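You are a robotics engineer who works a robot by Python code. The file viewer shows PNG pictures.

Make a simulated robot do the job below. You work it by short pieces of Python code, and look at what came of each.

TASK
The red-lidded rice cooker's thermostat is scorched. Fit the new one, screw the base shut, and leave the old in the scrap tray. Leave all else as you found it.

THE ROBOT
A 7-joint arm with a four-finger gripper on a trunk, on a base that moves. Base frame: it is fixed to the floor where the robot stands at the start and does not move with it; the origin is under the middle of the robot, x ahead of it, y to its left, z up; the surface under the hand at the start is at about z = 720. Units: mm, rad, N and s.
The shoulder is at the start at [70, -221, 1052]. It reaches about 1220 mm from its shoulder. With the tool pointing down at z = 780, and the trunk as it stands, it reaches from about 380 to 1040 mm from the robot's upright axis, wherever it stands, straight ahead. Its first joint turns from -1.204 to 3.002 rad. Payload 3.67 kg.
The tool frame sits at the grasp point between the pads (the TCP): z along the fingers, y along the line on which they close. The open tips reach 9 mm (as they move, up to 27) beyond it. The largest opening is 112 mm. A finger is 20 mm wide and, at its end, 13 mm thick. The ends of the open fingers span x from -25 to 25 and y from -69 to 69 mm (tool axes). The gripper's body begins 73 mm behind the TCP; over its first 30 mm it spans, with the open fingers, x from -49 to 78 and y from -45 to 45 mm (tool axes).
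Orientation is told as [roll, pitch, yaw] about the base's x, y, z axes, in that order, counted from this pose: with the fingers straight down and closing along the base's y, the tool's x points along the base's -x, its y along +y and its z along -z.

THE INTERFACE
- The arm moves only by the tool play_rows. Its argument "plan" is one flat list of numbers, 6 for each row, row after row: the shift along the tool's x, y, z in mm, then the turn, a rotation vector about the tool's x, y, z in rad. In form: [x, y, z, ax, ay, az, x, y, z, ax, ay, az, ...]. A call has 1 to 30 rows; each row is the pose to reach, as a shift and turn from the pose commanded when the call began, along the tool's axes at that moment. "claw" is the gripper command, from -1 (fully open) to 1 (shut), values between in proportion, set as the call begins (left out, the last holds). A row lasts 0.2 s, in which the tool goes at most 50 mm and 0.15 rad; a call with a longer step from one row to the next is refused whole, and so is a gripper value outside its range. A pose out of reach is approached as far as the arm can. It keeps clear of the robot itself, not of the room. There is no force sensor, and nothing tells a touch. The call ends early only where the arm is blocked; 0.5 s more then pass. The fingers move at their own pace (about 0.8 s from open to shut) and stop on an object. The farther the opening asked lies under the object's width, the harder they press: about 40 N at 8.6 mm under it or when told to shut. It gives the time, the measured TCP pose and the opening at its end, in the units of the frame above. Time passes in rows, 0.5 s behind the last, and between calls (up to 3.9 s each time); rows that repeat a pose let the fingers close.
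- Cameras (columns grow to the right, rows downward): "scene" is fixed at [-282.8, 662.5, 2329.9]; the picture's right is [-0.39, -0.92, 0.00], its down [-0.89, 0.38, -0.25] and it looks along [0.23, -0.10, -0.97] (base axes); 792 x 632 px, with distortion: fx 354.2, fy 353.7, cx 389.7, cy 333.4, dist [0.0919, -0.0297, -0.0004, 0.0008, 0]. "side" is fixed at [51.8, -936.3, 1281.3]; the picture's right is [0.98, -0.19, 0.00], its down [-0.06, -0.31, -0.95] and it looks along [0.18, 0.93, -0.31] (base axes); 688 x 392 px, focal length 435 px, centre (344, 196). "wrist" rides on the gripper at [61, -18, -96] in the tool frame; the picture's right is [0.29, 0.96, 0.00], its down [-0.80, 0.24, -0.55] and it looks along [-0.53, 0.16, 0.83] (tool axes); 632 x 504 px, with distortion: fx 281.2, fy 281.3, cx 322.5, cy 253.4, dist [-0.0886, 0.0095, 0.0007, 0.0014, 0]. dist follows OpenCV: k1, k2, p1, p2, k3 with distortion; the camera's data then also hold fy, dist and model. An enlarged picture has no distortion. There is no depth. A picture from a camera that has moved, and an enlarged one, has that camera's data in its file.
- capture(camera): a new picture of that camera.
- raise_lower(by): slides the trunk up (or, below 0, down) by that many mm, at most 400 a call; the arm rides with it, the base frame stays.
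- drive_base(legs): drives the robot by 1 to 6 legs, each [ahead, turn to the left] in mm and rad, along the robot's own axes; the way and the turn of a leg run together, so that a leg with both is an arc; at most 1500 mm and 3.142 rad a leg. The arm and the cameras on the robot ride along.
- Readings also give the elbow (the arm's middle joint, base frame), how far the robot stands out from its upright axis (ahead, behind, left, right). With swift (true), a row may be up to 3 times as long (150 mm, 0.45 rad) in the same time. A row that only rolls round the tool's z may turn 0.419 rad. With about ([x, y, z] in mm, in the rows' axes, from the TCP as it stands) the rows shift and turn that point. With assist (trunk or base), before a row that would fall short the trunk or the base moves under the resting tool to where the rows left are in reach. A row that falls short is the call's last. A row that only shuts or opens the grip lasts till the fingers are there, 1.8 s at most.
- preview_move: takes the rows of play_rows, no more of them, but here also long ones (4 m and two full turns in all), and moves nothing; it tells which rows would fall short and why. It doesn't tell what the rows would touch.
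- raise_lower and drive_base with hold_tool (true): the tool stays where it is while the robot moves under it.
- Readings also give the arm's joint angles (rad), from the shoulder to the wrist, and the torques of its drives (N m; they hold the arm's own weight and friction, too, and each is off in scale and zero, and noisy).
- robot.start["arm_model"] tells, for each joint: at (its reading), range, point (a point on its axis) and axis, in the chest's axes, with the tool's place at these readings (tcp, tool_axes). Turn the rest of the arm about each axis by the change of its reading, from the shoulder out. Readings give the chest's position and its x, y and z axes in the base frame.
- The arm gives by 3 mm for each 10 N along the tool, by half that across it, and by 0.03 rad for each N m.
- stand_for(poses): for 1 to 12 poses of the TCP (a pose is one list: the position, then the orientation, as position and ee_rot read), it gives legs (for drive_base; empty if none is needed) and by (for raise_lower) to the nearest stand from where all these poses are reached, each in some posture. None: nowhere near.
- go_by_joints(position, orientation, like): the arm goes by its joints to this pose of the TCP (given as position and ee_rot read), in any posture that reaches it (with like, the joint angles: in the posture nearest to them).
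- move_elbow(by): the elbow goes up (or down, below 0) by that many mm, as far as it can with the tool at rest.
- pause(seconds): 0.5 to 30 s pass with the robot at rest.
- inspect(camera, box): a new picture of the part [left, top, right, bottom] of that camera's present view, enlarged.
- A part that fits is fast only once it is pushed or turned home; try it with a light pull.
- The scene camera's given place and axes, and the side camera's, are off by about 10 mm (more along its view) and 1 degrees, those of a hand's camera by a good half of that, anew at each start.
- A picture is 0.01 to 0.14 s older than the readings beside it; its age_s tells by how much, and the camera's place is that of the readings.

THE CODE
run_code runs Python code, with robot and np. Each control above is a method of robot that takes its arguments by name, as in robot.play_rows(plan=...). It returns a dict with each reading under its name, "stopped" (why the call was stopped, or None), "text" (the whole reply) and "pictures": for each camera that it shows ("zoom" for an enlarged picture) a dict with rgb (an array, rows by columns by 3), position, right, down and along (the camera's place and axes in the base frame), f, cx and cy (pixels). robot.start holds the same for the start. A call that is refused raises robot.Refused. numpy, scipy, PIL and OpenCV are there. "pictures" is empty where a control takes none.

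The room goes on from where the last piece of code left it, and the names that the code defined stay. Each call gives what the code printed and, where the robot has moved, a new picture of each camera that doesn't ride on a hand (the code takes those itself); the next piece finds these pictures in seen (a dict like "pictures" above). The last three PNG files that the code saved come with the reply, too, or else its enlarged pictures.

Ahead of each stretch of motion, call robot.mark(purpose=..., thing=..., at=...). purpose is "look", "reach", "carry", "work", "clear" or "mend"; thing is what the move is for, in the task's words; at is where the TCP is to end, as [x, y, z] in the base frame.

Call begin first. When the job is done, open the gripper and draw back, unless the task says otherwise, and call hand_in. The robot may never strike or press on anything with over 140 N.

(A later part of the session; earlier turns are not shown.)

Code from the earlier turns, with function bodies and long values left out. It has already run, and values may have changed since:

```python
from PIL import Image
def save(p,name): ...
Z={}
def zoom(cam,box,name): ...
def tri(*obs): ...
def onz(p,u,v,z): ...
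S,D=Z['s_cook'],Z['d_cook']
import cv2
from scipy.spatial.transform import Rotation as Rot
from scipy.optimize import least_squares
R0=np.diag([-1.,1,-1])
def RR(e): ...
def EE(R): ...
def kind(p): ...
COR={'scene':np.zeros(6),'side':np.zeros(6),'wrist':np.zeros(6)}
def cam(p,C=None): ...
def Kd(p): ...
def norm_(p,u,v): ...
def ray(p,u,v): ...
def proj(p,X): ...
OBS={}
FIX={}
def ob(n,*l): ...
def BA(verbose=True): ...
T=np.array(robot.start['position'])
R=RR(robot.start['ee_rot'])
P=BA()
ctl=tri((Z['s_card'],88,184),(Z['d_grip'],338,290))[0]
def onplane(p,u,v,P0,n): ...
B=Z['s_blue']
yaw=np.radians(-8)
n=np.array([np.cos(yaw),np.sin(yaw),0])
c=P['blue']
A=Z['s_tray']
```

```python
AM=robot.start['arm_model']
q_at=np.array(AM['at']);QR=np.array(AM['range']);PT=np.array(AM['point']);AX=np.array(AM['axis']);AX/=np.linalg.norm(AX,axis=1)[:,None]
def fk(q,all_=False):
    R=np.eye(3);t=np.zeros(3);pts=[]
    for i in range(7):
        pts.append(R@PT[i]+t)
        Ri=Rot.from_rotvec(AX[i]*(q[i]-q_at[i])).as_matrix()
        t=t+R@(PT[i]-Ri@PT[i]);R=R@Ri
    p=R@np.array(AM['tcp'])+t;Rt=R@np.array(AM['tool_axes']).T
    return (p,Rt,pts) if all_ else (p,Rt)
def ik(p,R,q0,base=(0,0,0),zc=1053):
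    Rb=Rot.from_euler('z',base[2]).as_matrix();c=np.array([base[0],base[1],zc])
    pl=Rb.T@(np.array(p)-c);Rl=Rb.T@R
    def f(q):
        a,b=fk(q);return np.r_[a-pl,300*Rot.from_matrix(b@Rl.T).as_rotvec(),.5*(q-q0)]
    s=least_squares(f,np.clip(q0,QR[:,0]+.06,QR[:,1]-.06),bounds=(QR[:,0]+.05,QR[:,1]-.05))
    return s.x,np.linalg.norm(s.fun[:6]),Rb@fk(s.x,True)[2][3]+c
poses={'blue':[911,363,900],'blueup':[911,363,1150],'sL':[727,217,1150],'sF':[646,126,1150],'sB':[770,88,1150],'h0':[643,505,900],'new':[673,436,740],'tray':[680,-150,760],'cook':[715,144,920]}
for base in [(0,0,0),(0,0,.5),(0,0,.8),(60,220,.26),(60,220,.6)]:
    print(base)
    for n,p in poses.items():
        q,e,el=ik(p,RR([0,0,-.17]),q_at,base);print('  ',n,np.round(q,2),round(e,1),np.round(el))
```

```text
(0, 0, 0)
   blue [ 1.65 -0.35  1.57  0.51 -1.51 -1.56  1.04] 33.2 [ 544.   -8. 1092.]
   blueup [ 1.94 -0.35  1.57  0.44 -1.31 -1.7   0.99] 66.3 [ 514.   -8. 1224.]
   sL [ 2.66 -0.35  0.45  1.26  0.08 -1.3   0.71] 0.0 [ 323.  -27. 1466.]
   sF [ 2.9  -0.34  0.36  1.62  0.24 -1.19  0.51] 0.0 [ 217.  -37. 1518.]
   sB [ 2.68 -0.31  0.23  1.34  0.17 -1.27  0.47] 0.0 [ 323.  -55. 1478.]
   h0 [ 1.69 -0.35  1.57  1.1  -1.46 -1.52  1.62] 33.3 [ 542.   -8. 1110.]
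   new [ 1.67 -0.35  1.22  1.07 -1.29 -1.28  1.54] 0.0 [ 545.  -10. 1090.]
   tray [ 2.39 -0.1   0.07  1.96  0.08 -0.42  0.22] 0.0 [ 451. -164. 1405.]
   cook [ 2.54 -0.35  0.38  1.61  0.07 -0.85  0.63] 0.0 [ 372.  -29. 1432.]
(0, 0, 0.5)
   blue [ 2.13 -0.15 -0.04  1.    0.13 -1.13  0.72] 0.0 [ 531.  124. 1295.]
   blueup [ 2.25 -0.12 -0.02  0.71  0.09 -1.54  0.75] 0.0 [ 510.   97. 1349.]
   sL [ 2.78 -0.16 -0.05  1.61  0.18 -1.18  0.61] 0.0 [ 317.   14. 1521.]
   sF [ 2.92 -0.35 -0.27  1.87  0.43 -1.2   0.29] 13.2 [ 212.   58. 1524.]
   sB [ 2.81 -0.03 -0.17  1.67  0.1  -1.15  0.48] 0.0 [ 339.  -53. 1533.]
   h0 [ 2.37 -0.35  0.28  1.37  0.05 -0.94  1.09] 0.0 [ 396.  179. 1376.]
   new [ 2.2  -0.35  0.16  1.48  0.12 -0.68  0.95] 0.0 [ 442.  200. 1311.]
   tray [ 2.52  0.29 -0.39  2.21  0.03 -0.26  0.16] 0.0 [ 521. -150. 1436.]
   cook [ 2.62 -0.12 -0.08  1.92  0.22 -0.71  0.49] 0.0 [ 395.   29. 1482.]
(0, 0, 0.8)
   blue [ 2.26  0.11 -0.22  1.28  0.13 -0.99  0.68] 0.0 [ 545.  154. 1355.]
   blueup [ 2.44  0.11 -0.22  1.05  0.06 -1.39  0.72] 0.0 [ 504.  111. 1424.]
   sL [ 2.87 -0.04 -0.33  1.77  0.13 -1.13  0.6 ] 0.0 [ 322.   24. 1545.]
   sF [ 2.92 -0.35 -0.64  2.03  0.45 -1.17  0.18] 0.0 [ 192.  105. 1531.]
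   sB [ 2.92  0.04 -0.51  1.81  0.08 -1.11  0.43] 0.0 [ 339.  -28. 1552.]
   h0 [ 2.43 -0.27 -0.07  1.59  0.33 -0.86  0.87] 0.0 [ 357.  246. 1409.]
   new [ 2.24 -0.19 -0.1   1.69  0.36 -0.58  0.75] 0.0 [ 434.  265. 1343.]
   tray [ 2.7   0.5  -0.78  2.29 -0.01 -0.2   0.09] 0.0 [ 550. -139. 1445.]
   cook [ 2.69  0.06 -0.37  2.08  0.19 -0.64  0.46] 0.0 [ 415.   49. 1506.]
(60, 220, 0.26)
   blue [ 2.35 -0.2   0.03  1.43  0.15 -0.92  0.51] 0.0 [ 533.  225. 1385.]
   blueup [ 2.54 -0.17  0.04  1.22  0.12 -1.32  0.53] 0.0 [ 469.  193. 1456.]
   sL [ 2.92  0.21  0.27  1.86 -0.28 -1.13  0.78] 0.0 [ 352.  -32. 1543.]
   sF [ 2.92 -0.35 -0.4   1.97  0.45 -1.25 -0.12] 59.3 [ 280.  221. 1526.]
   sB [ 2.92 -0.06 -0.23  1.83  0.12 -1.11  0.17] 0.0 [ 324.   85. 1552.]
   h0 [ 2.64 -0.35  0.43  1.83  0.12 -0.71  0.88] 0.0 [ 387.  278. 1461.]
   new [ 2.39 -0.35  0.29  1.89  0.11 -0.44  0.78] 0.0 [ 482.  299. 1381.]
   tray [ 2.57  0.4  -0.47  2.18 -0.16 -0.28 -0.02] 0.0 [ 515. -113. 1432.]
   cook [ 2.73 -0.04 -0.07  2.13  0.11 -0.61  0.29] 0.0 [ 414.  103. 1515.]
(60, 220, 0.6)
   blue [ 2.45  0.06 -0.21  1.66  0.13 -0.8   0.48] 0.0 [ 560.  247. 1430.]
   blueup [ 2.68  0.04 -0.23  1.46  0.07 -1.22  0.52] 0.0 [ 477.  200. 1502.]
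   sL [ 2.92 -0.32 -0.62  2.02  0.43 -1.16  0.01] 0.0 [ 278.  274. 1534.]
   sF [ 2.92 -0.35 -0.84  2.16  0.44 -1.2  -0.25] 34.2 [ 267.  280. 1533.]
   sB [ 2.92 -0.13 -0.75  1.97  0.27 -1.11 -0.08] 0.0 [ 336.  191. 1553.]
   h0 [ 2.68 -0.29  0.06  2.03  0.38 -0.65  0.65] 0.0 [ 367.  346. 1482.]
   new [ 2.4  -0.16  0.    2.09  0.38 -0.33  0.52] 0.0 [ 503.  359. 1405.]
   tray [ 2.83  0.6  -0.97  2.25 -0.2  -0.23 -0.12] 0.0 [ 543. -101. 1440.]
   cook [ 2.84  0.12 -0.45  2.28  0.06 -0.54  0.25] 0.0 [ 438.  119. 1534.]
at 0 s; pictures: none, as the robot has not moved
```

```python
poses={'blue':[911,363,900],'blueup':[911,363,1130],'sL':[727,217,1150],'sF':[646,126,1170],'sB':[770,88,1150],'h0':[643,505,900],'new':[673,436,740],'tray':[700,-160,750],'cook':[715,144,900],'aside':[560,-170,760]}
for h in [.6,.75,.9]:
  for zc in [1053,1150,1230]:
    out=[]
    for n,p in poses.items():
        q,e,el=ik(p,RR([0,0,-.17]),np.array([2.4,.1,-.2,1.6,0,-.9,.6]),(0,0,h),zc)
        m=np.minimum(q-QR[:,0],QR[:,1]-q)
        out.append('%s %.2f(j%d)%s'%(n,m.min(),m.argmin()+1,'!' if e>1 else ''))
    print(h,zc,' '.join(out))
```

```text
0.6 1053 blue 0.35(j2) blueup 0.36(j2) sL 0.15(j1) sF 0.05(j2)! sB 0.10(j1) h0 0.05(j2) new 0.10(j2) tray 0.32(j4) cook 0.35(j1) aside 0.05(j4)!
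0.6 1150 blue 0.36(j2) blueup 0.36(j2) sL 0.23(j1) sF 0.05(j1) sB 0.18(j1) h0 0.05(j2) new 0.09(j2) tray 0.38(j4) cook 0.45(j2) aside 0.07(j4)
0.6 1230 blue 0.36(j2) blueup 0.35(j2) sL 0.32(j1) sF 0.11(j1) sB 0.27(j1) h0 0.05(j2) new 0.09(j2) tray 0.45(j4) cook 0.47(j2) aside 0.16(j4)
0.75 1053 blue 0.49(j2) blueup 0.48(j2) sL 0.10(j1) sF 0.05(j2)! sB 0.05(j1) h0 0.16(j2) new 0.23(j2) tray 0.28(j4) cook 0.29(j1) aside 0.05(j4)!
0.75 1150 blue 0.50(j2) blueup 0.48(j2) sL 0.18(j1) sF 0.05(j1) sB 0.12(j1) h0 0.15(j2) new 0.23(j2) tray 0.34(j4) cook 0.45(j4) aside 0.05(j4)!
0.75 1230 blue 0.51(j2) blueup 0.48(j2) sL 0.27(j1) sF 0.07(j1) sB 0.21(j1) h0 0.14(j2) new 0.24(j2) tray 0.42(j4) cook 0.47(j4) aside 0.13(j4)
0.9 1053 blue 0.62(j2) blueup 0.47(j1) sL 0.05(j1) sF 0.05(j1) sB 0.05(j1) h0 0.26(j2) new 0.36(j2) tray 0.16(j1) cook 0.23(j1) aside 0.05(j4)!
0.9 1150 blue 0.64(j2) blueup 0.53(j1) sL 0.12(j1) sF 0.05(j1) sB 0.05(j1) h0 0.27(j2) new 0.38(j2) tray 0.32(j4) cook 0.38(j4) aside 0.05(j4)!
0.9 1230 blue 0.65(j2) blueup 0.60(j1) sL 0.21(j1) sF 0.05(j1) sB 0.14(j1) h0 0.27(j2) new 0.39(j2) tray 0.39(j4) cook 0.40(j4) aside 0.11(j4)
at 0 s; pictures: none, as the robot has not moved
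```

```python
from PIL import ImageDraw
def projN(p,X):
    o,M=cam(p);q=(np.array(X,float)-o)@M;K,d=Kd(p)
    return cv2.projectPoints(q.reshape(-1,3),np.zeros(3),np.zeros(3),K,d)[0][:,0]
def ortho(p,xr,yr,z,s,name=None,grid=100):
    xs=np.arange(xr[1],xr[0],-1/s);ys=np.arange(yr[1],yr[0],-1/s)
    X,Y=np.meshgrid(xs,ys,indexing='ij');uv=projN(p,np.c_[X.ravel(),Y.ravel(),np.full(X.size,z)]).astype(np.float32)
    im=cv2.remap(p['rgb'],uv[:,0].reshape(X.shape),uv[:,1].reshape(X.shape),cv2.INTER_CUBIC)
    I=Image.fromarray(im)
    if grid:
        d=ImageDraw.Draw(I)
        for x in np.arange(np.ceil(xr[0]/grid)*grid,xr[1],grid): d.line([(0,(xr[1]-x)*s),(I.width,(xr[1]-x)*s)],fill=(255,255,0));d.text((2,(xr[1]-x)*s),'%g'%x,fill=(255,255,255))
        for y in np.arange(np.ceil(yr[0]/grid)*grid,yr[1],grid): d.line([((yr[1]-y)*s,0),((yr[1]-y)*s,I.height)],fill=(255,255,0));d.text(((yr[1]-y)*s+2,2),'%g'%y,fill=(255,255,255))
    if name: I.save(name)
    return im
zoom('scene',[295,95,530,275],'s_all')
ortho(Z['s_all'],(440,1260),(-420,720),718,.9,'o.png')
for h in [.7]:
  for zc in [1230,1280,1330]:
    out=[]
    for n,p in poses.items():
        q,e,el=ik(p,RR([0,0,-.17]),np.array([2.4,.1,-.2,1.6,0,-.9,.6]),(0,0,h),zc)
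        m=np.minimum(q-QR[:,0],QR[:,1]-q)
        out.append('%s %.2f(j%d)%s'%(n,m.min(),m.argmin()+1,'!' if e>1 else ''))
    print(h,zc,' '.join(out))
```

```text
s_all 3.42 times; it has an f, cx and cy of its own {'position': array([-282.8,  662.5, 2329.9]), 'right': array([-0.387, -0.922,  0.   ]), 'down': array([-0.894,  0.375, -0.246]), 'along': array([ 0.226, -0.095, -0.969]), 'f': np.float64(1209.6), 'cx': np.float64(320.7), 'cy': np.float64(808.2), 'rgb': (632, 792, 3)}
0.7 1230 blue 0.46(j2) blueup 0.44(j2) sL 0.28(j1) sF 0.08(j1) sB 0.23(j1) h0 0.10(j2) new 0.19(j2) tray 0.43(j4) cook 0.49(j4) aside 0.14(j4)
0.7 1280 blue 0.46(j2) blueup 0.44(j2) sL 0.35(j1) sF 0.16(j1) sB 0.29(j1) h0 0.10(j2) new 0.19(j2) tray 0.49(j4) cook 0.52(j4) aside 0.21(j4)
0.7 1330 blue 0.46(j2) blueup 0.45(j2) sL 0.42(j1) sF 0.24(j1) sB 0.37(j1) h0 0.09(j2) new 0.19(j2) tray 0.56(j4) cook 0.56(j4) aside 0.28(j4)
at 0 s; pictures: s_all.png, o.png
```

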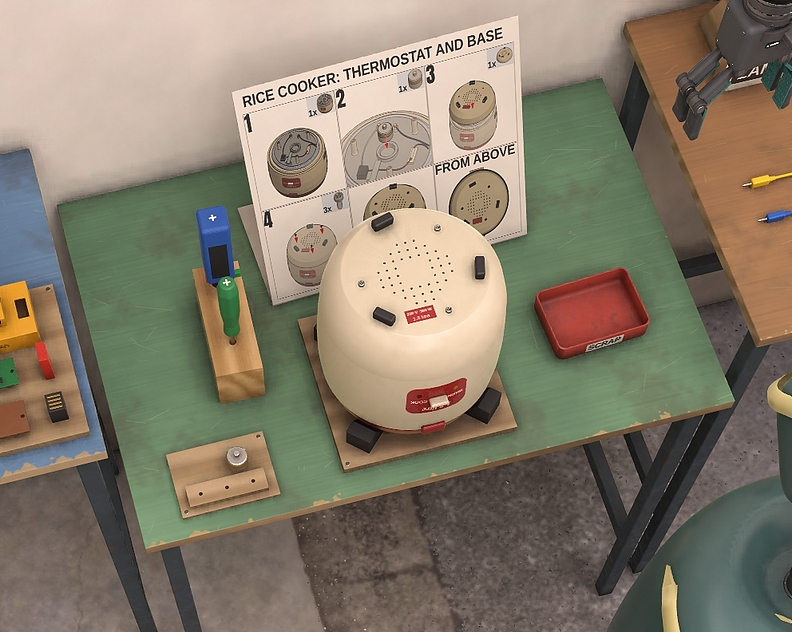

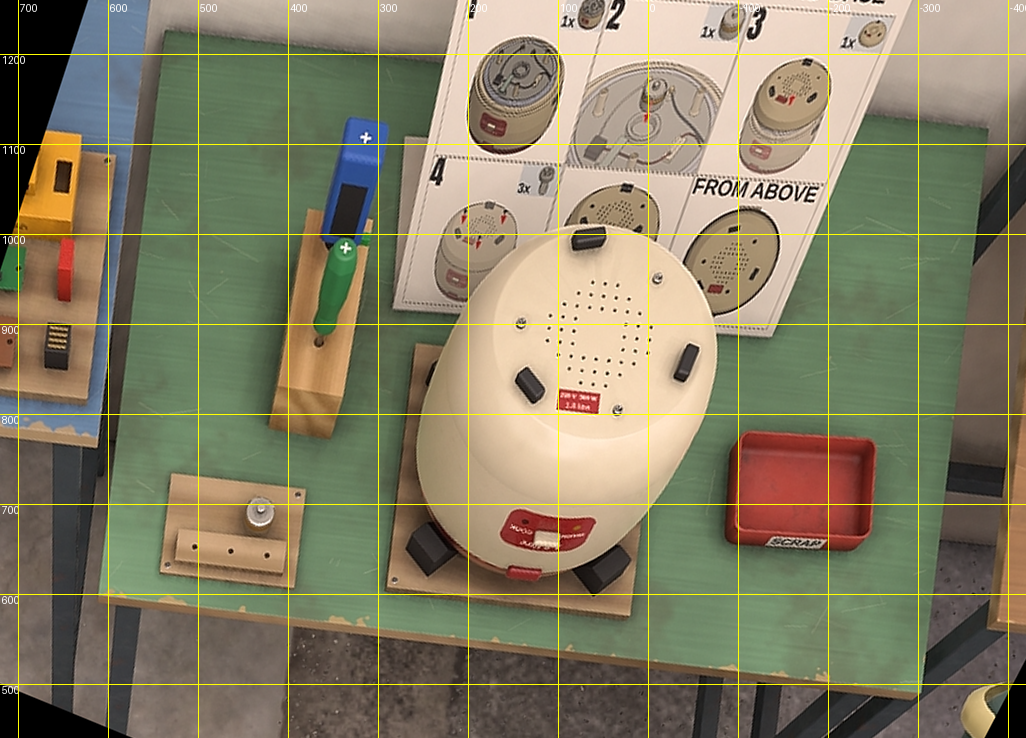

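```python
print('blue table FR',tri((Z['s_all'],106,454),(Z['d_cook'],120,57)))
print('green FL',tri((Z['s_all'],146,549),(Z['d_cook'],38,161)))
zb=tri((Z['s_all'],106,454),(Z['d_cook'],120,57))[0][2]
print('blue table BR',onz(Z['s_all'],28,150,zb),'green BL',onz(Z['s_all'],58,206,718),'green BR',onz(Z['s_all'],601,80,718),'brown BL',onz(Z['s_all'],627,23,814))
c=(P['scrL']+P['scrF']+P['scrB'])/3;print(c,[np.linalg.norm(P[k]-c) for k in('scrL','scrF','scrB')])
def circle(c,r,n=120):
    a=np.linspace(0,2*np.pi,n);return np.c_[c[0]+r*np.cos(a),c[1]+r*np.sin(a),np.full(n,c[2])]
def overlay(p,curves,name,s=1,col=(0,255,255)):
    I=Image.fromarray(p['rgb']).resize((p['rgb'].shape[1]*s,p['rgb'].shape[0]*s),Image.BICUBIC);d=ImageDraw.Draw(I)
    for X in curves:
        for u,v in (projN(p,np.atleast_2d(X))+.5)*s-.5: d.ellipse([u-.8,v-.8,u+.8,v+.8],fill=col)
    I.save(name)
cv=[circle([c[0],c[1],905],125),circle([c[0],c[1],952],95)]
overlay(Z['s_cook'],cv,'a.png');overlay(Z['d_cook'],cv,'b.png',2)
```

```text
blue table FR (array([693.2, 616.2, 840.5]), [2.6, 2.6])
green FL (array([598.6, 610.3, 717.7]), [0.6, 0.6])
blue table BR [1223.2  554.8  840.5] green BL [1223.3  535.7  718. ] green BR [1113.2 -375.2  718. ] brown BL [1115.3 -399.1  814. ]
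[714.62804894 143.96319277 955.10562987] [np.float64(74.62586520668053), np.float64(71.17966050117667), np.float64(78.9643284092554)]
at 0 s; pictures: a.png, b.png
```

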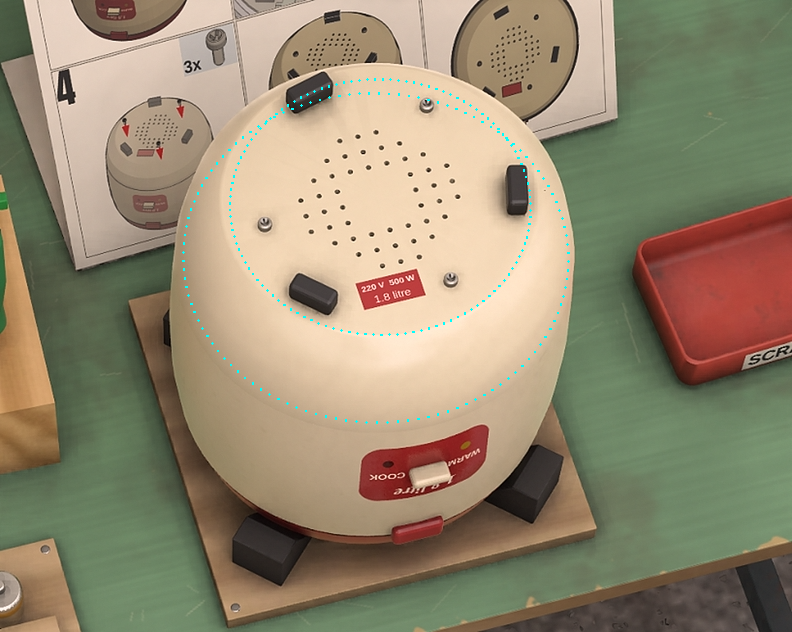

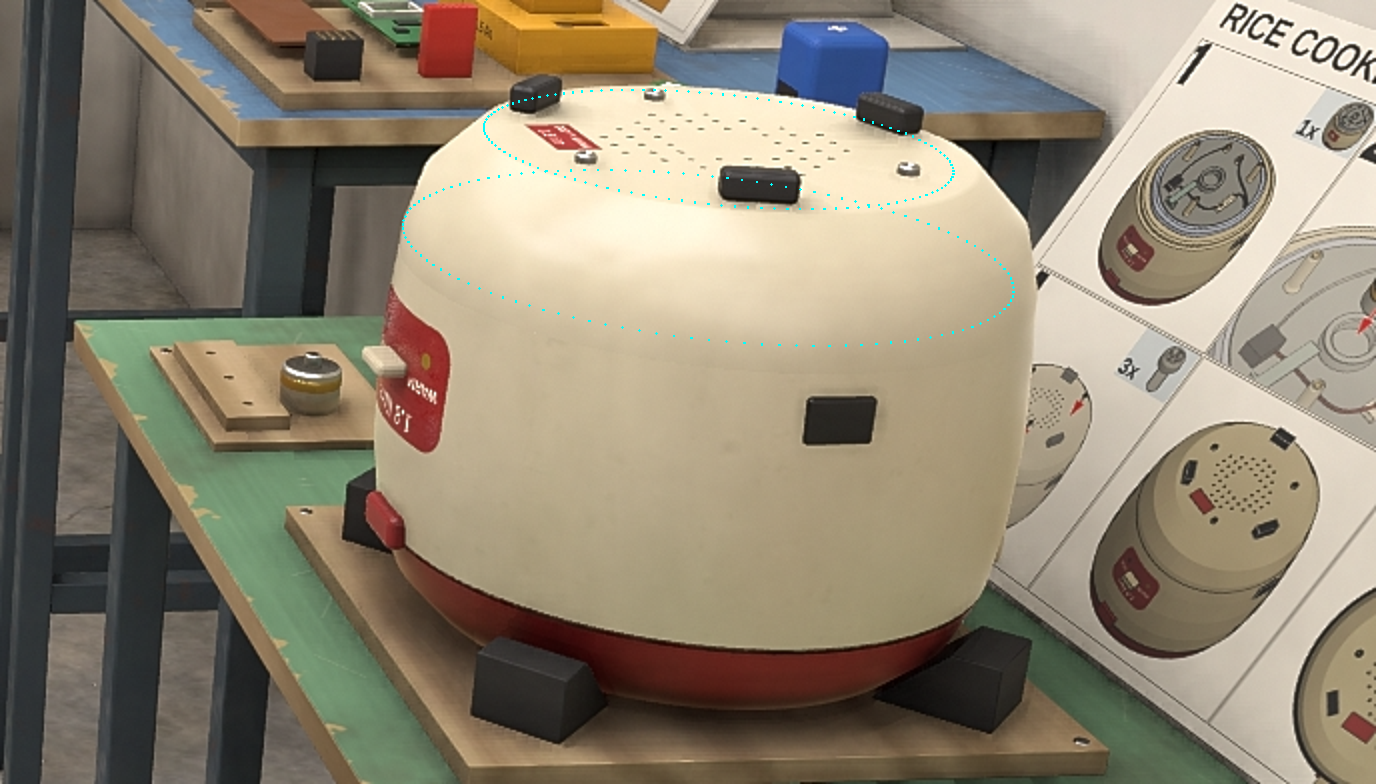

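```python
LOG=[]
def st(r):
    global LAST
    LAST=r;LOG.append(r)
    print('t',r['time_s'],'pos',r['position'],'rot',r['ee_rot'],'grip',r['grip_width'],'stopped',r['stopped']);print('  q',r['joint angles'],'tau',r['joint torques'],'chest',r['chest position'])
robot.mark(purpose='reach',thing='power screwdriver',at=[693,240,1105])
r=robot.drive_base(legs=[[0,0.7]]);st(r);print(r['text'])
def wr(name):
    r=robot.capture(camera='wrist');p=r['pictures']['wrist'];Z[name]=p;save(p,name+'.png');return p
wr('w1')
def zoom(cam_,box,name):
    r=robot.inspect(camera=cam_,box=[int(round(b)) for b in box]); p=r['pictures']['zoom']; save(p,name+'.png'); Z[name]=p; return p
def zat(cam_,X,half,name):
    p=robot.capture(camera=cam_)['pictures'][cam_];u,v=proj(p,X);H,W=p['rgb'].shape[:2];hw=half*W/H
    return zoom(cam_,[max(0,u-hw),max(0,v-half),min(W,u+hw),min(H,v+half)],name)
zat('wrist',[900,363,870],50,'w1b');zat('wrist',[715,144,955],110,'w1c')
```

```text
t 2.4 pos [688.8, 254.7, 1106.0] rot [0.0, -0.001, 0.722] grip 112.3 stopped None
  q [2.854, 0.082, -0.009, 1.812, -0.089, -1.042, 0.012] tau [29.74, -5.86, 3.18, -16.04, 0.02, 0.31, 0.0] chest [1.9, -0.8, 1053.2]
time_s: 2.4
position: [688.8, 254.7, 1106.0]
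ee_rot: [0.0, -0.001, 0.722]
grip_width: 112.3
joint angles: [2.854, 0.082, -0.009, 1.812, -0.089, -1.042, 0.012]
joint torques: [29.74, -5.86, 3.18, -16.04, 0.02, 0.31, 0.0]
elbow: [365.8, -31.5, 1538.1]
trunk travel left (down, up): [-500.0, 340.0]
robot x, y, heading: [-0.1, -0.6, 0.716]
stands out: [737.0, 280.0, 300.0, 341.0]
chest position: [1.9, -0.8, 1053.2]
chest axes: [[0.7509, 0.6604, 0.0001], [-0.6604, 0.7509, 0.0006], [0.0003, -0.0005, 1.0]]
at 2 s; pictures: scene, side, w1.png, w1b.png, w1c.png
```

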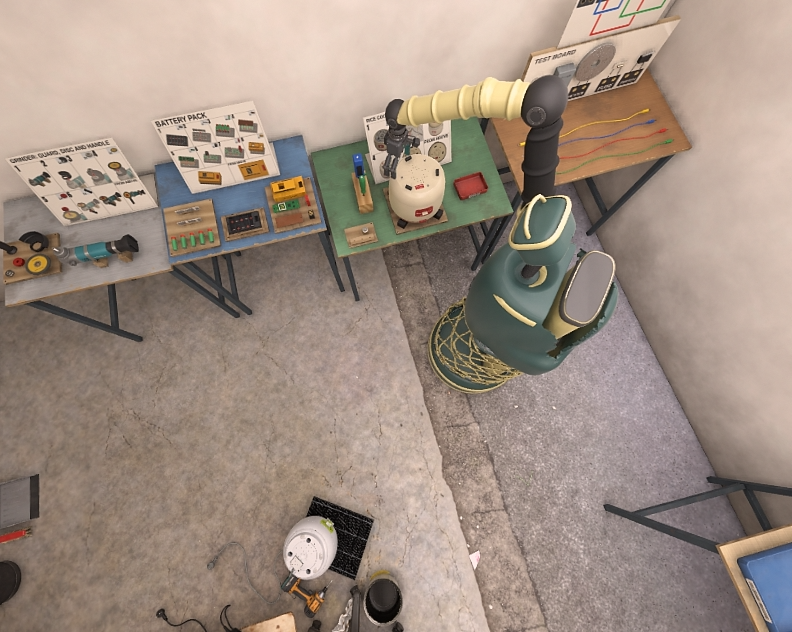

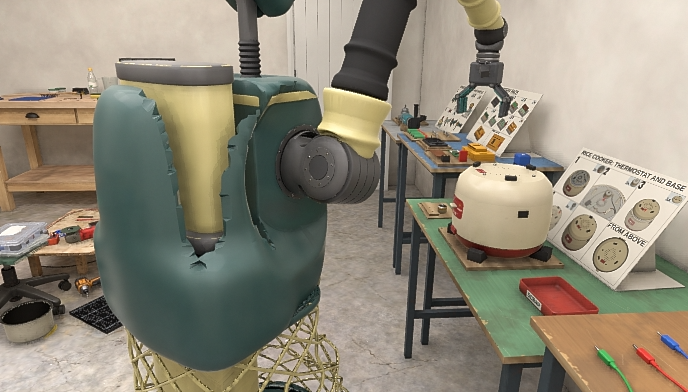

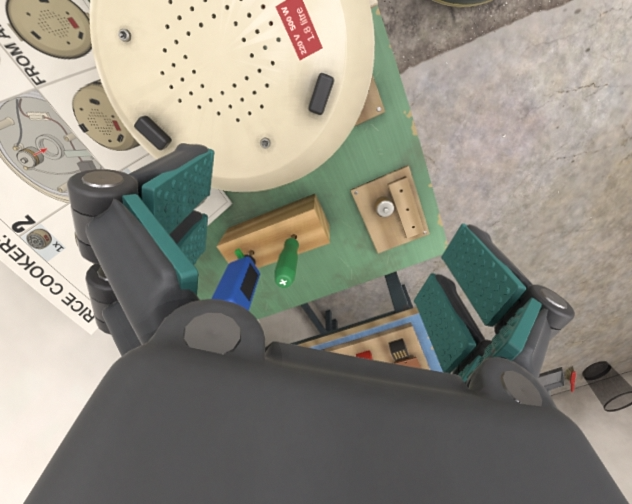

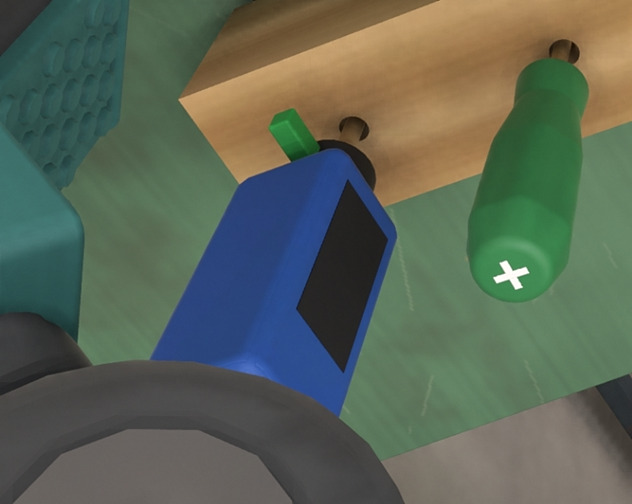

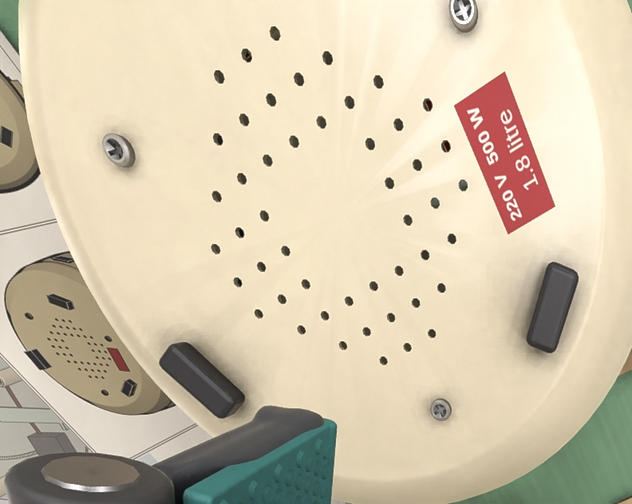

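```python
zat('wrist',P['scrL'],20,'w1L');zat('wrist',P['scrB'],20,'w1B');zat('wrist',[660,465,735],48,'w1h')
```

```text
at 2 s; pictures: w1L.png, w1B.png, w1h.png
```

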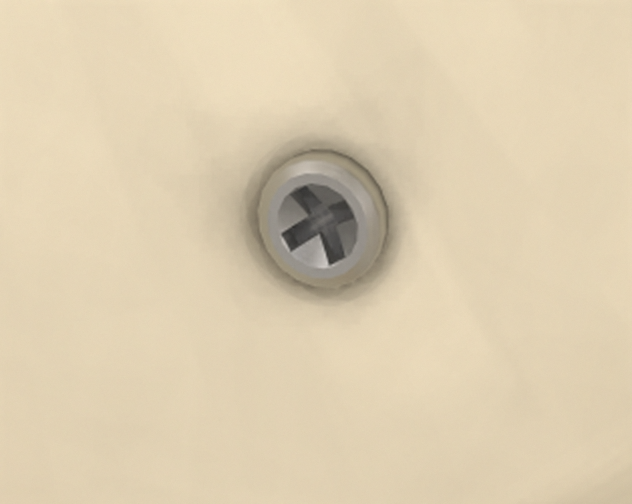

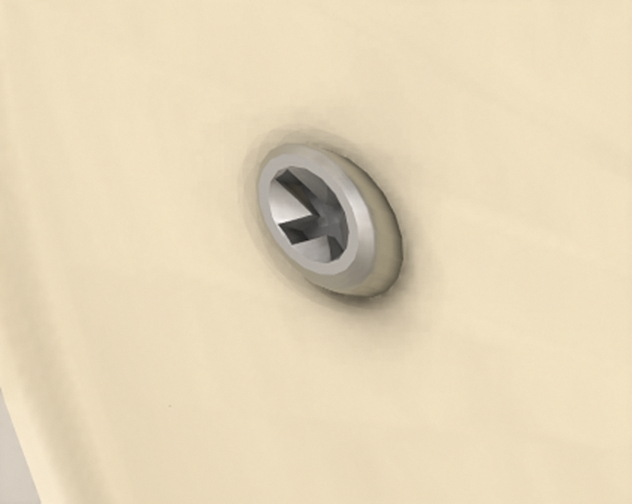

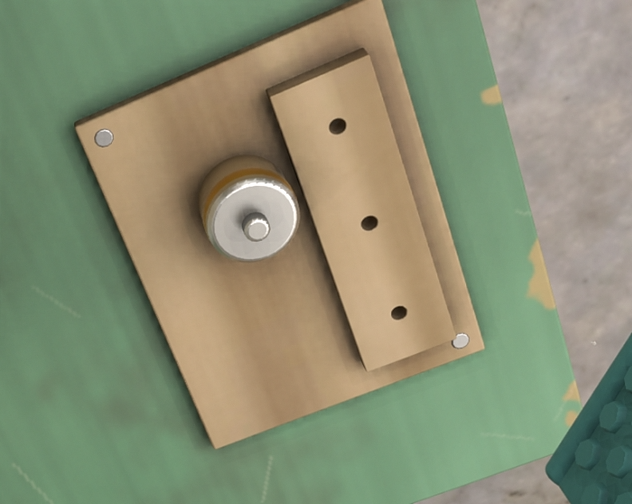

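```python
def sheet(names,out,crop=None,cols=3,sz=(420,330)):
    W,H=sz;I=Image.new('RGB',(W*cols,H*((len(names)+cols-1)//cols)))
    for i,n in enumerate(names):
        a=Z[n]['rgb'];h,w=a.shape[:2];I.paste(Image.fromarray(a[h//2-H//2:h//2+H//2,w//2-W//2:w//2+W//2]),(W*(i%cols),H*(i//cols)))
    I.save(out)
ob('blueHole',('w1b',354,129,2))
ob('green',('w1b',511,275,2))
ob('new',('w1h',258,229,2))
for i,uv in enumerate([(399,313),(369,223),(338,126),(461,341)]): ob('hole%d'%i,('w1h',)+uv)
ob('nail2',('w1h',104,138),('s_new',523,197,2))
ob('scrL',('w1L',317,226,8));ob('scrB',('w1B',309,213,8));ob('scrF',('w1c',464,9,3))
P=BA(False)
def blobs(p,thr=.6,amin=4,amax=400):
    g=cv2.cvtColor(p['rgb'],cv2.COLOR_RGB2GRAY).astype(np.float32);bg=cv2.medianBlur(g.astype(np.uint8),31).astype(np.float32)
    m=(g<thr*bg).astype(np.uint8);n,lab,stt,cen=cv2.connectedComponentsWithStats(m);o=[]
    for i in range(1,n):
        if amin<=stt[i,4]<=amax:
            mm=cv2.dilate((lab==i).astype(np.uint8),np.ones((3,3)))>0;w=np.clip(bg-g,0,None)*mm;yy,xx=np.nonzero(mm);ww=w[yy,xx];o.append(((xx*ww).sum()/ww.sum(),(yy*ww).sum()/ww.sum()))
    return np.array(o)
zat('scene',[718,144,952],18,'s_vent');zat('side',[718,144,952],20,'d_vent')
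V={}
for k in ['w1c','s_vent','d_vent','w0a']:
    b=blobs(Z[k],.72);X=np.array([onz(Z[k],u,v,951.5) for u,v in b]);m=np.linalg.norm(X[:,:2]-[718,144],axis=1)<56;V[k]=(b[m],X[m]);print(k,m.sum())
for i,(uv,X) in enumerate(zip(*V['w1c'])):
    l=[('w1c',uv[0],uv[1],1.)]
    for k in ['s_vent','d_vent','w0a']:
        d=np.linalg.norm(V[k][1]-X,axis=1);j=d.argmin()
        if d[j]<4.5:l.append((k,*V[k][0][j],1.))
    if len(l)==4 and i%2==0: OBS['v%d'%i]=l
P=BA()
```

```text
w1c 48
s_vent 48
d_vent 45
w0a 48
scene [ 0.74 -0.95 -0.75] [ 3.6 -8.9 -6. ]
side [-0.23 -0.28 -0.56] [ 3.6  4.7 10.3]
wrist [ 0.37  0.03 -0.21] [-1.1  3.6 -7.9]
scrL [725.1 215.8 956.5] [('s_cook', 0.6), ('d_cook', 0.6), ('w0a', 0.4), ('w1L', 0.4)]
scrF [643.6 124.2 956.1] [('s_cook', 0.3), ('d_cook', 0.4), ('w0a', 0.4), ('w1c', 0.3)]
scrB [768.1  86.8 956.3] [('s_cook', 0.5), ('d_cook', 0.3), ('w1B', 0.2)]
blue [907.6 361.7 946.7] [('s_blue', 0.1), ('d_blue', 0.1), ('w0a', 0.3)]
green [826.  374.2 916.8] [('s_blue', 0.1), ('d_blue', 0.2), ('w0a', 0.5), ('w1b', 0.4)]
boardFR [567.8  23.7 730.5] [('s_cook', 0.3), ('w0b', 0.3), ('d_tray', 0.7)]
boardBRnail [828.1   1.6 732.2] [('w0b', 0.0), ('d_tray', 0.0)]
cardBR [ 879.2 -133.9  724.4] [('w0b', 0.4), ('s_tray', 0.3), ('d_tray', 0.4)]
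new [668.8 432.9 758.2] [('s_new', 0.2), ('d_new', 0.1), ('w1h', 0.2)]
hole0 [639.  502.6 736.4] [('s_new', 0.2), ('d_new', 0.1), ('w1h', 0.2)]
hole1 [634.6 462.9 736.2] [('s_new', 0.1), ('d_new', 0.1), ('w1h', 0.0)]
hole2 [629.8 423.3 736.2] [('s_new', 0.0), ('d_new', 0.1), ('w1h', 0.1)]
hole3 [623.3 531.5 728.6] [('s_new', 0.2), ('d_new', 0.2), ('w1h', 0.3)]
tblFR [ 490.  -303.8  718.5] [('s_tray', 0.3), ('d_tray', 0.2)]
tbl2FL [ 519.4 -322.1  816. ] [('s_tray', 0.3), ('d_tray', 0.2)]
plugB [ 698.1 -411.3  823.2] [('s_tray', 0.3), ('d_tray', 0.2), ('w0z', 0.4)]
nail2 [701.1 388.1 727.8] [('w1h', 0.2), ('s_new', 0.3)]
f1 [ 660.3 -206.8 1096.4] [('d_grip', 0.6)]
f2 [ 710.3 -206.8 1096.3] [('d_grip', 0.3)]
f3 [ 660.2 -318.8 1096.3] [('s_grip', 0.4)]
f4 [ 710.2 -318.8 1096.2] [('s_grip', 1.0)]
at 2 s; pictures: s_vent.png, d_vent.png
```

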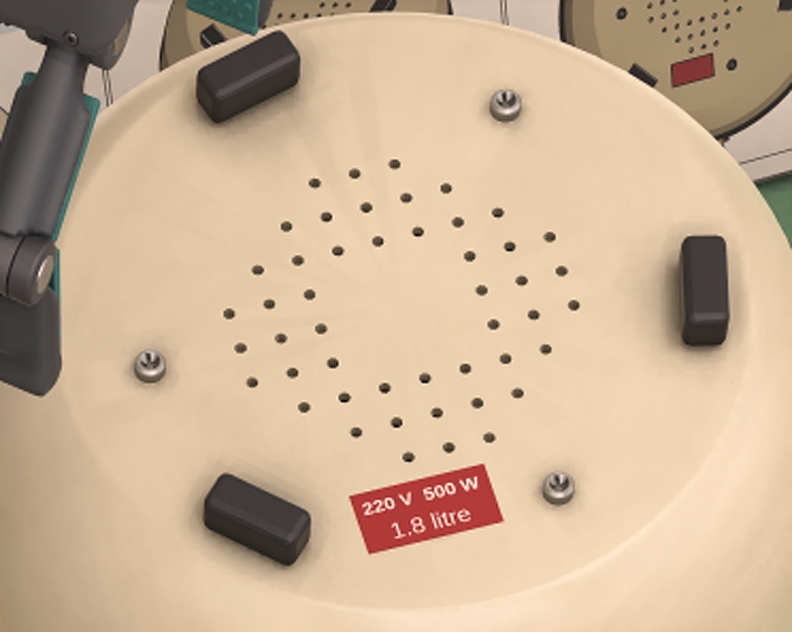

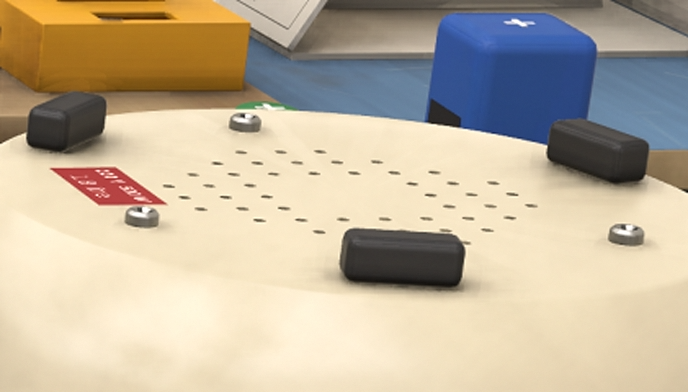

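```python
OBS['scrL']=[('s_vent',150,361,2),('d_vent',245,117,1.5),('w1L',317,226,8)]
OBS['scrF']=[('s_vent',558,483,2),('d_vent',142,210,1.5),('w1c',463,9,3)]
OBS['scrB']=[('s_vent',506,99,2),('d_vent',626,229,1.5),('w1B',309,213,8)]
P=BA(False)
zt=P['scrL'][2]-4
for k in V: 
    X=np.array([onz(Z[k],u,v,zt) for u,v in V[k][0]]);V[k]=(V[k][0],X);print(k,X.mean(0))
for i,(uv,X) in enumerate(zip(*V['w1c'])):
    l=[('w1c',uv[0],uv[1],1.)]
    for k in ['s_vent','d_vent','w0a']:
        d=np.linalg.norm(V[k][1]-X,axis=1);j=d.argmin()
        if d[j]<4.5:l.append((k,*V[k][0][j],1.))
    if len(l)==4 and i%3==0: OBS['v%d'%i]=l
P=BA()
```

```text
w1c [716.68958333 141.06666667 953.2       ]
s_vent [716.8        141.27083333 953.2       ]
d_vent [716.84222222 142.78666667 953.2       ]
w0a [716.56666667 141.43541667 953.2       ]
scene [ 0.64 -0.87 -0.75] [  1.5 -12.   -5.9]
side [-0.35 -0.26 -0.47] [ 3.5  2.1 11. ]
wrist [ 0.54  0.02 -0.17] [-1.7  4.1 -7.3]
scrL [725.4 215.4 956.9] [('s_vent', 0.2), ('d_vent', 0.2), ('w1L', 0.3)]
scrF [644.1 123.9 957. ] [('s_vent', 0.1), ('d_vent', 0.0), ('w1c', 0.2)]
scrB [768.3  86.4 956.4] [('s_vent', 0.5), ('d_vent', 0.5), ('w1B', 0.1)]
blue [907.9 361.1 945.3] [('s_blue', 0.3), ('d_blue', 0.3), ('w0a', 0.4)]
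green [826.4 373.6 915.6] [('s_blue', 0.1), ('d_blue', 0.4), ('w0a', 0.5), ('w1b', 0.1)]
boardFR [567.5  23.2 730.3] [('s_cook', 0.2), ('w0b', 0.4), ('d_tray', 0.8)]
boardBRnail [8.274e+02 4.000e-01 7.319e+02] [('w0b', 0.0), ('d_tray', 0.0)]
cardBR [ 878.6 -134.5  723.9] [('w0b', 0.2), ('s_tray', 0.2), ('d_tray', 0.2)]
new [669.  432.2 757.2] [('s_new', 0.2), ('d_new', 0.1), ('w1h', 0.2)]
hole0 [639.2 501.9 735.3] [('s_new', 0.1), ('d_new', 0.1), ('w1h', 0.2)]
hole1 [634.8 462.2 735.2] [('s_new', 0.1), ('d_new', 0.2), ('w1h', 0.0)]
hole2 [629.9 422.6 735.2] [('s_new', 0.0), ('d_new', 0.1), ('w1h', 0.1)]
hole3 [623.5 530.8 727.5] [('s_new', 0.2), ('d_new', 0.3), ('w1h', 0.3)]
tblFR [ 489.5 -304.   719. ] [('s_tray', 0.3), ('d_tray', 0.2)]
tbl2FL [ 519.  -322.2  816.6] [('s_tray', 0.3), ('d_tray', 0.1)]
plugB [ 697.5 -411.5  823.6] [('s_tray', 0.2), ('d_tray', 0.2), ('w0z', 0.2)]
nail2 [701.2 387.3 726.6] [('w1h', 0.2), ('s_new', 0.3)]
v3 [723.   92.  952.8] [('w1c', 0.9), ('s_vent', 1.4), ('d_vent', 3.6), ('w0a', 0.7)]
v9 [724.6 103.8 953.1] [('w1c', 0.2), ('s_vent', 0.3), ('d_vent', 0.6), ('w0a', 0.2)]
v12 [736.5 102.5 953. ] [('w1c', 0.1), ('s_vent', 0.1), ('d_vent', 0.2), ('w0a', 0.0)]
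v15 [669.2 146.5 953.3] [('w1c', 0.1), ('s_vent', 0.1), ('d_vent', 0.2), ('w0a', 0.2)]
v18 [737.9 114.3 953. ] [('w1c', 0.2), ('s_vent', 0.1), ('d_vent', 0.4), ('w0a', 0.3)]
v21 [749.8 113.  953. ] [('w1c', 0.2), ('s_vent', 0.1), ('d_vent', 0.4), ('w0a', 0.2)]
v24 [694.4 155.6 953.3] [('w1c', 0.1), ('s_vent', 0.2), ('d_vent', 0.2), ('w0a', 0.1)]
v27 [763.  123.5 953.1] [('w1c', 0.1), ('s_vent', 0.0), ('d_vent', 0.0), ('w0a', 0.0)]
v30 [752.5 136.8 953.1] [('w1c', 0.1), ('s_vent', 0.3), ('d_vent', 0.4), ('w0a', 0.1)]
v33 [742.  150.  953.1] [('w1c', 0.1), ('s_vent', 0.2), ('d_vent', 0.2), ('w0a', 0.1)]
v36 [753.9 148.6 953.1] [('w1c', 0.0), ('s_vent', 0.2), ('d_vent', 0.2), ('w0a', 0.1)]
v39 [765.8 147.3 953.1] [('w1c', 0.2), ('s_vent', 0.2), ('d_vent', 0.3), ('w0a', 0.1)]
v42 [755.2 160.6 953.1] [('w1c', 0.2), ('s_vent', 0.1), ('d_vent', 0.2), ('w0a', 0.2)]
v45 [744.7 173.8 953.2] [('w1c', 0.2), ('s_vent', 0.2), ('d_vent', 0.2), ('w0a', 0.2)]
f1 [ 660.3 -206.8 1096.4] [('d_grip', 0.6)]
f2 [ 710.3 -206.8 1096.3] [('d_grip', 0.4)]
f3 [ 660.2 -318.8 1096.3] [('s_grip', 0.4)]
f4 [ 710.2 -318.8 1096.2] [('s_grip', 1.0)]
at 2 s; pictures: none, as the robot has not moved
```

```python
del OBS['v3']
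T0=np.array(robot.start['position']);Rs=RR(robot.start['ee_rot'])
def tl(X): return np.round(Rs.T@(np.array(X)-T0),1)
for n,a,b in [('pivot+',(520,385),(410,152)),('pivot-',(212,332),(490,163)),('knuckle+',(555,300),(346,205)),('knuckle-',(103,178),(540,250))]:
    X,e=tri((Z['w0'],*a),(Z['d_grip'],*b));print(n,tl(X),e)
X,e=tri((Z['w1b'],179,98),(Z['s_tools'],398,237));print('block corner',X,e);zb=X[2]
print('hole blue',onz(Z['w1b'],354,129,zb),'hole green',onz(Z['w1b'],565,52,zb),onz(Z['s_tools'],384,433,zb))
for a,b in [((348,179),(437,497)),((388,240),(356,512)),((296,309),(421,350)),((344,373),(337,366)),((292,108),(487,500)),((269,131),(486,465))]:
    print(tri((Z['w1b'],*a),(Z['s_blue'],*b)))
zat('side',LAST['position']+np.array([0,0,40]),35,'d_g1');zat('scene',LAST['position']+np.array([0,0,40]),30,'s_g1')
```

```text
pivot+ [ 24.1  30.9 -75.1] [0.8, 0.8]
pivot- [ 25.3 -27.1 -76.5] [0.1, 0.1]
knuckle+ [ 25.5  70.1 -39.7] [0.6, 0.6]
knuckle- [ 25.6 -68.4 -39.1] [0.4, 0.4]
block corner [952.2 319.2 790.3] [0.0, 0.0]
hole blue [907.3 362.6 790.3] hole green [823.4 376.6 790.3] [823.7 377.2 790.3]
(array([884.7, 352.6, 851.4]), [0.0, 0.0])
(array([888.4, 377.8, 852.5]), [0.1, 0.1])
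(array([884.9, 351.9, 915.2]), [0.2, 0.2])
(array([888.4, 377.2, 916.1]), [0.1, 0.1])
(array([900. , 332.6, 822.8]), [0.0, 0.0])
(array([903.8, 330.9, 834.9]), [0.8, 0.8])
at 2 s; pictures: d_g1.png, s_g1.png
```

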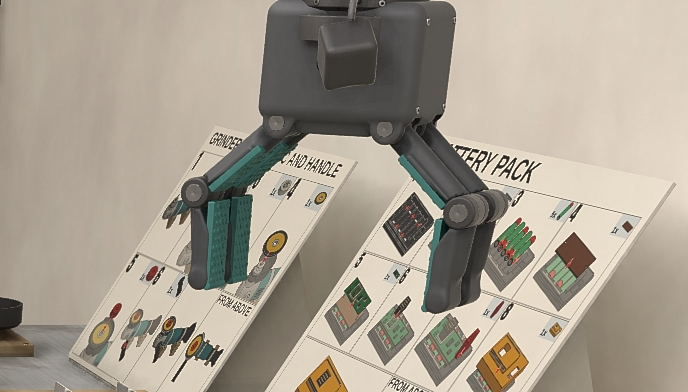

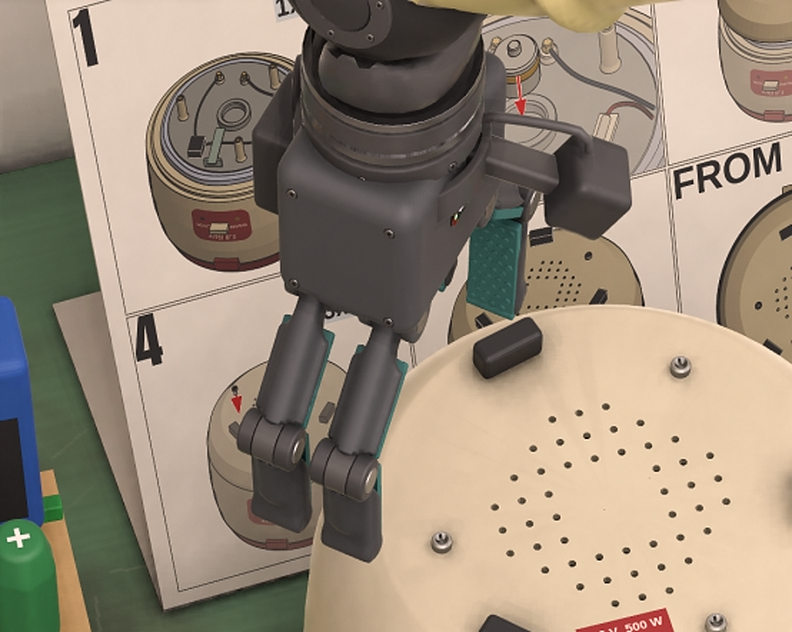

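```python
Tn=np.array(LAST['position']);Rn=RR(LAST['ee_rot'])
zoom('wrist',[90,130,240,330],'wfL');zoom('wrist',[420,210,590,400],'wfR')
def fingerpts(w,xs=25):
    o=[]
    for sg in(-1,1):
        ky=w/2+13;kz=-76+np.sqrt(54**2-(ky-29)**2)
        o.append(np.c_[np.full(20,xs),np.full(20,sg*w/2),np.linspace(kz+4,kz+48.4,20)])
        a=np.array([29,-76.]);b=np.array([ky,kz]);d=(b-a)/54;n=np.array([-d[1],d[0]])
        for off in(9,13):
            L=np.array([a+d*t+n*off for t in np.linspace(12,50,14)]);o.append(np.c_[np.full(14,xs),sg*L[:,0],L[:,1]])
    return o
cv=[Tn+X@Rn.T for X in fingerpts(112.3)]
overlay(Z['wfL'],cv,'a.png',2,(255,0,0));overlay(Z['wfR'],cv,'b.png',2,(255,0,0))
```

```text
at 2 s; pictures: wfR.png, a.png, b.png
```

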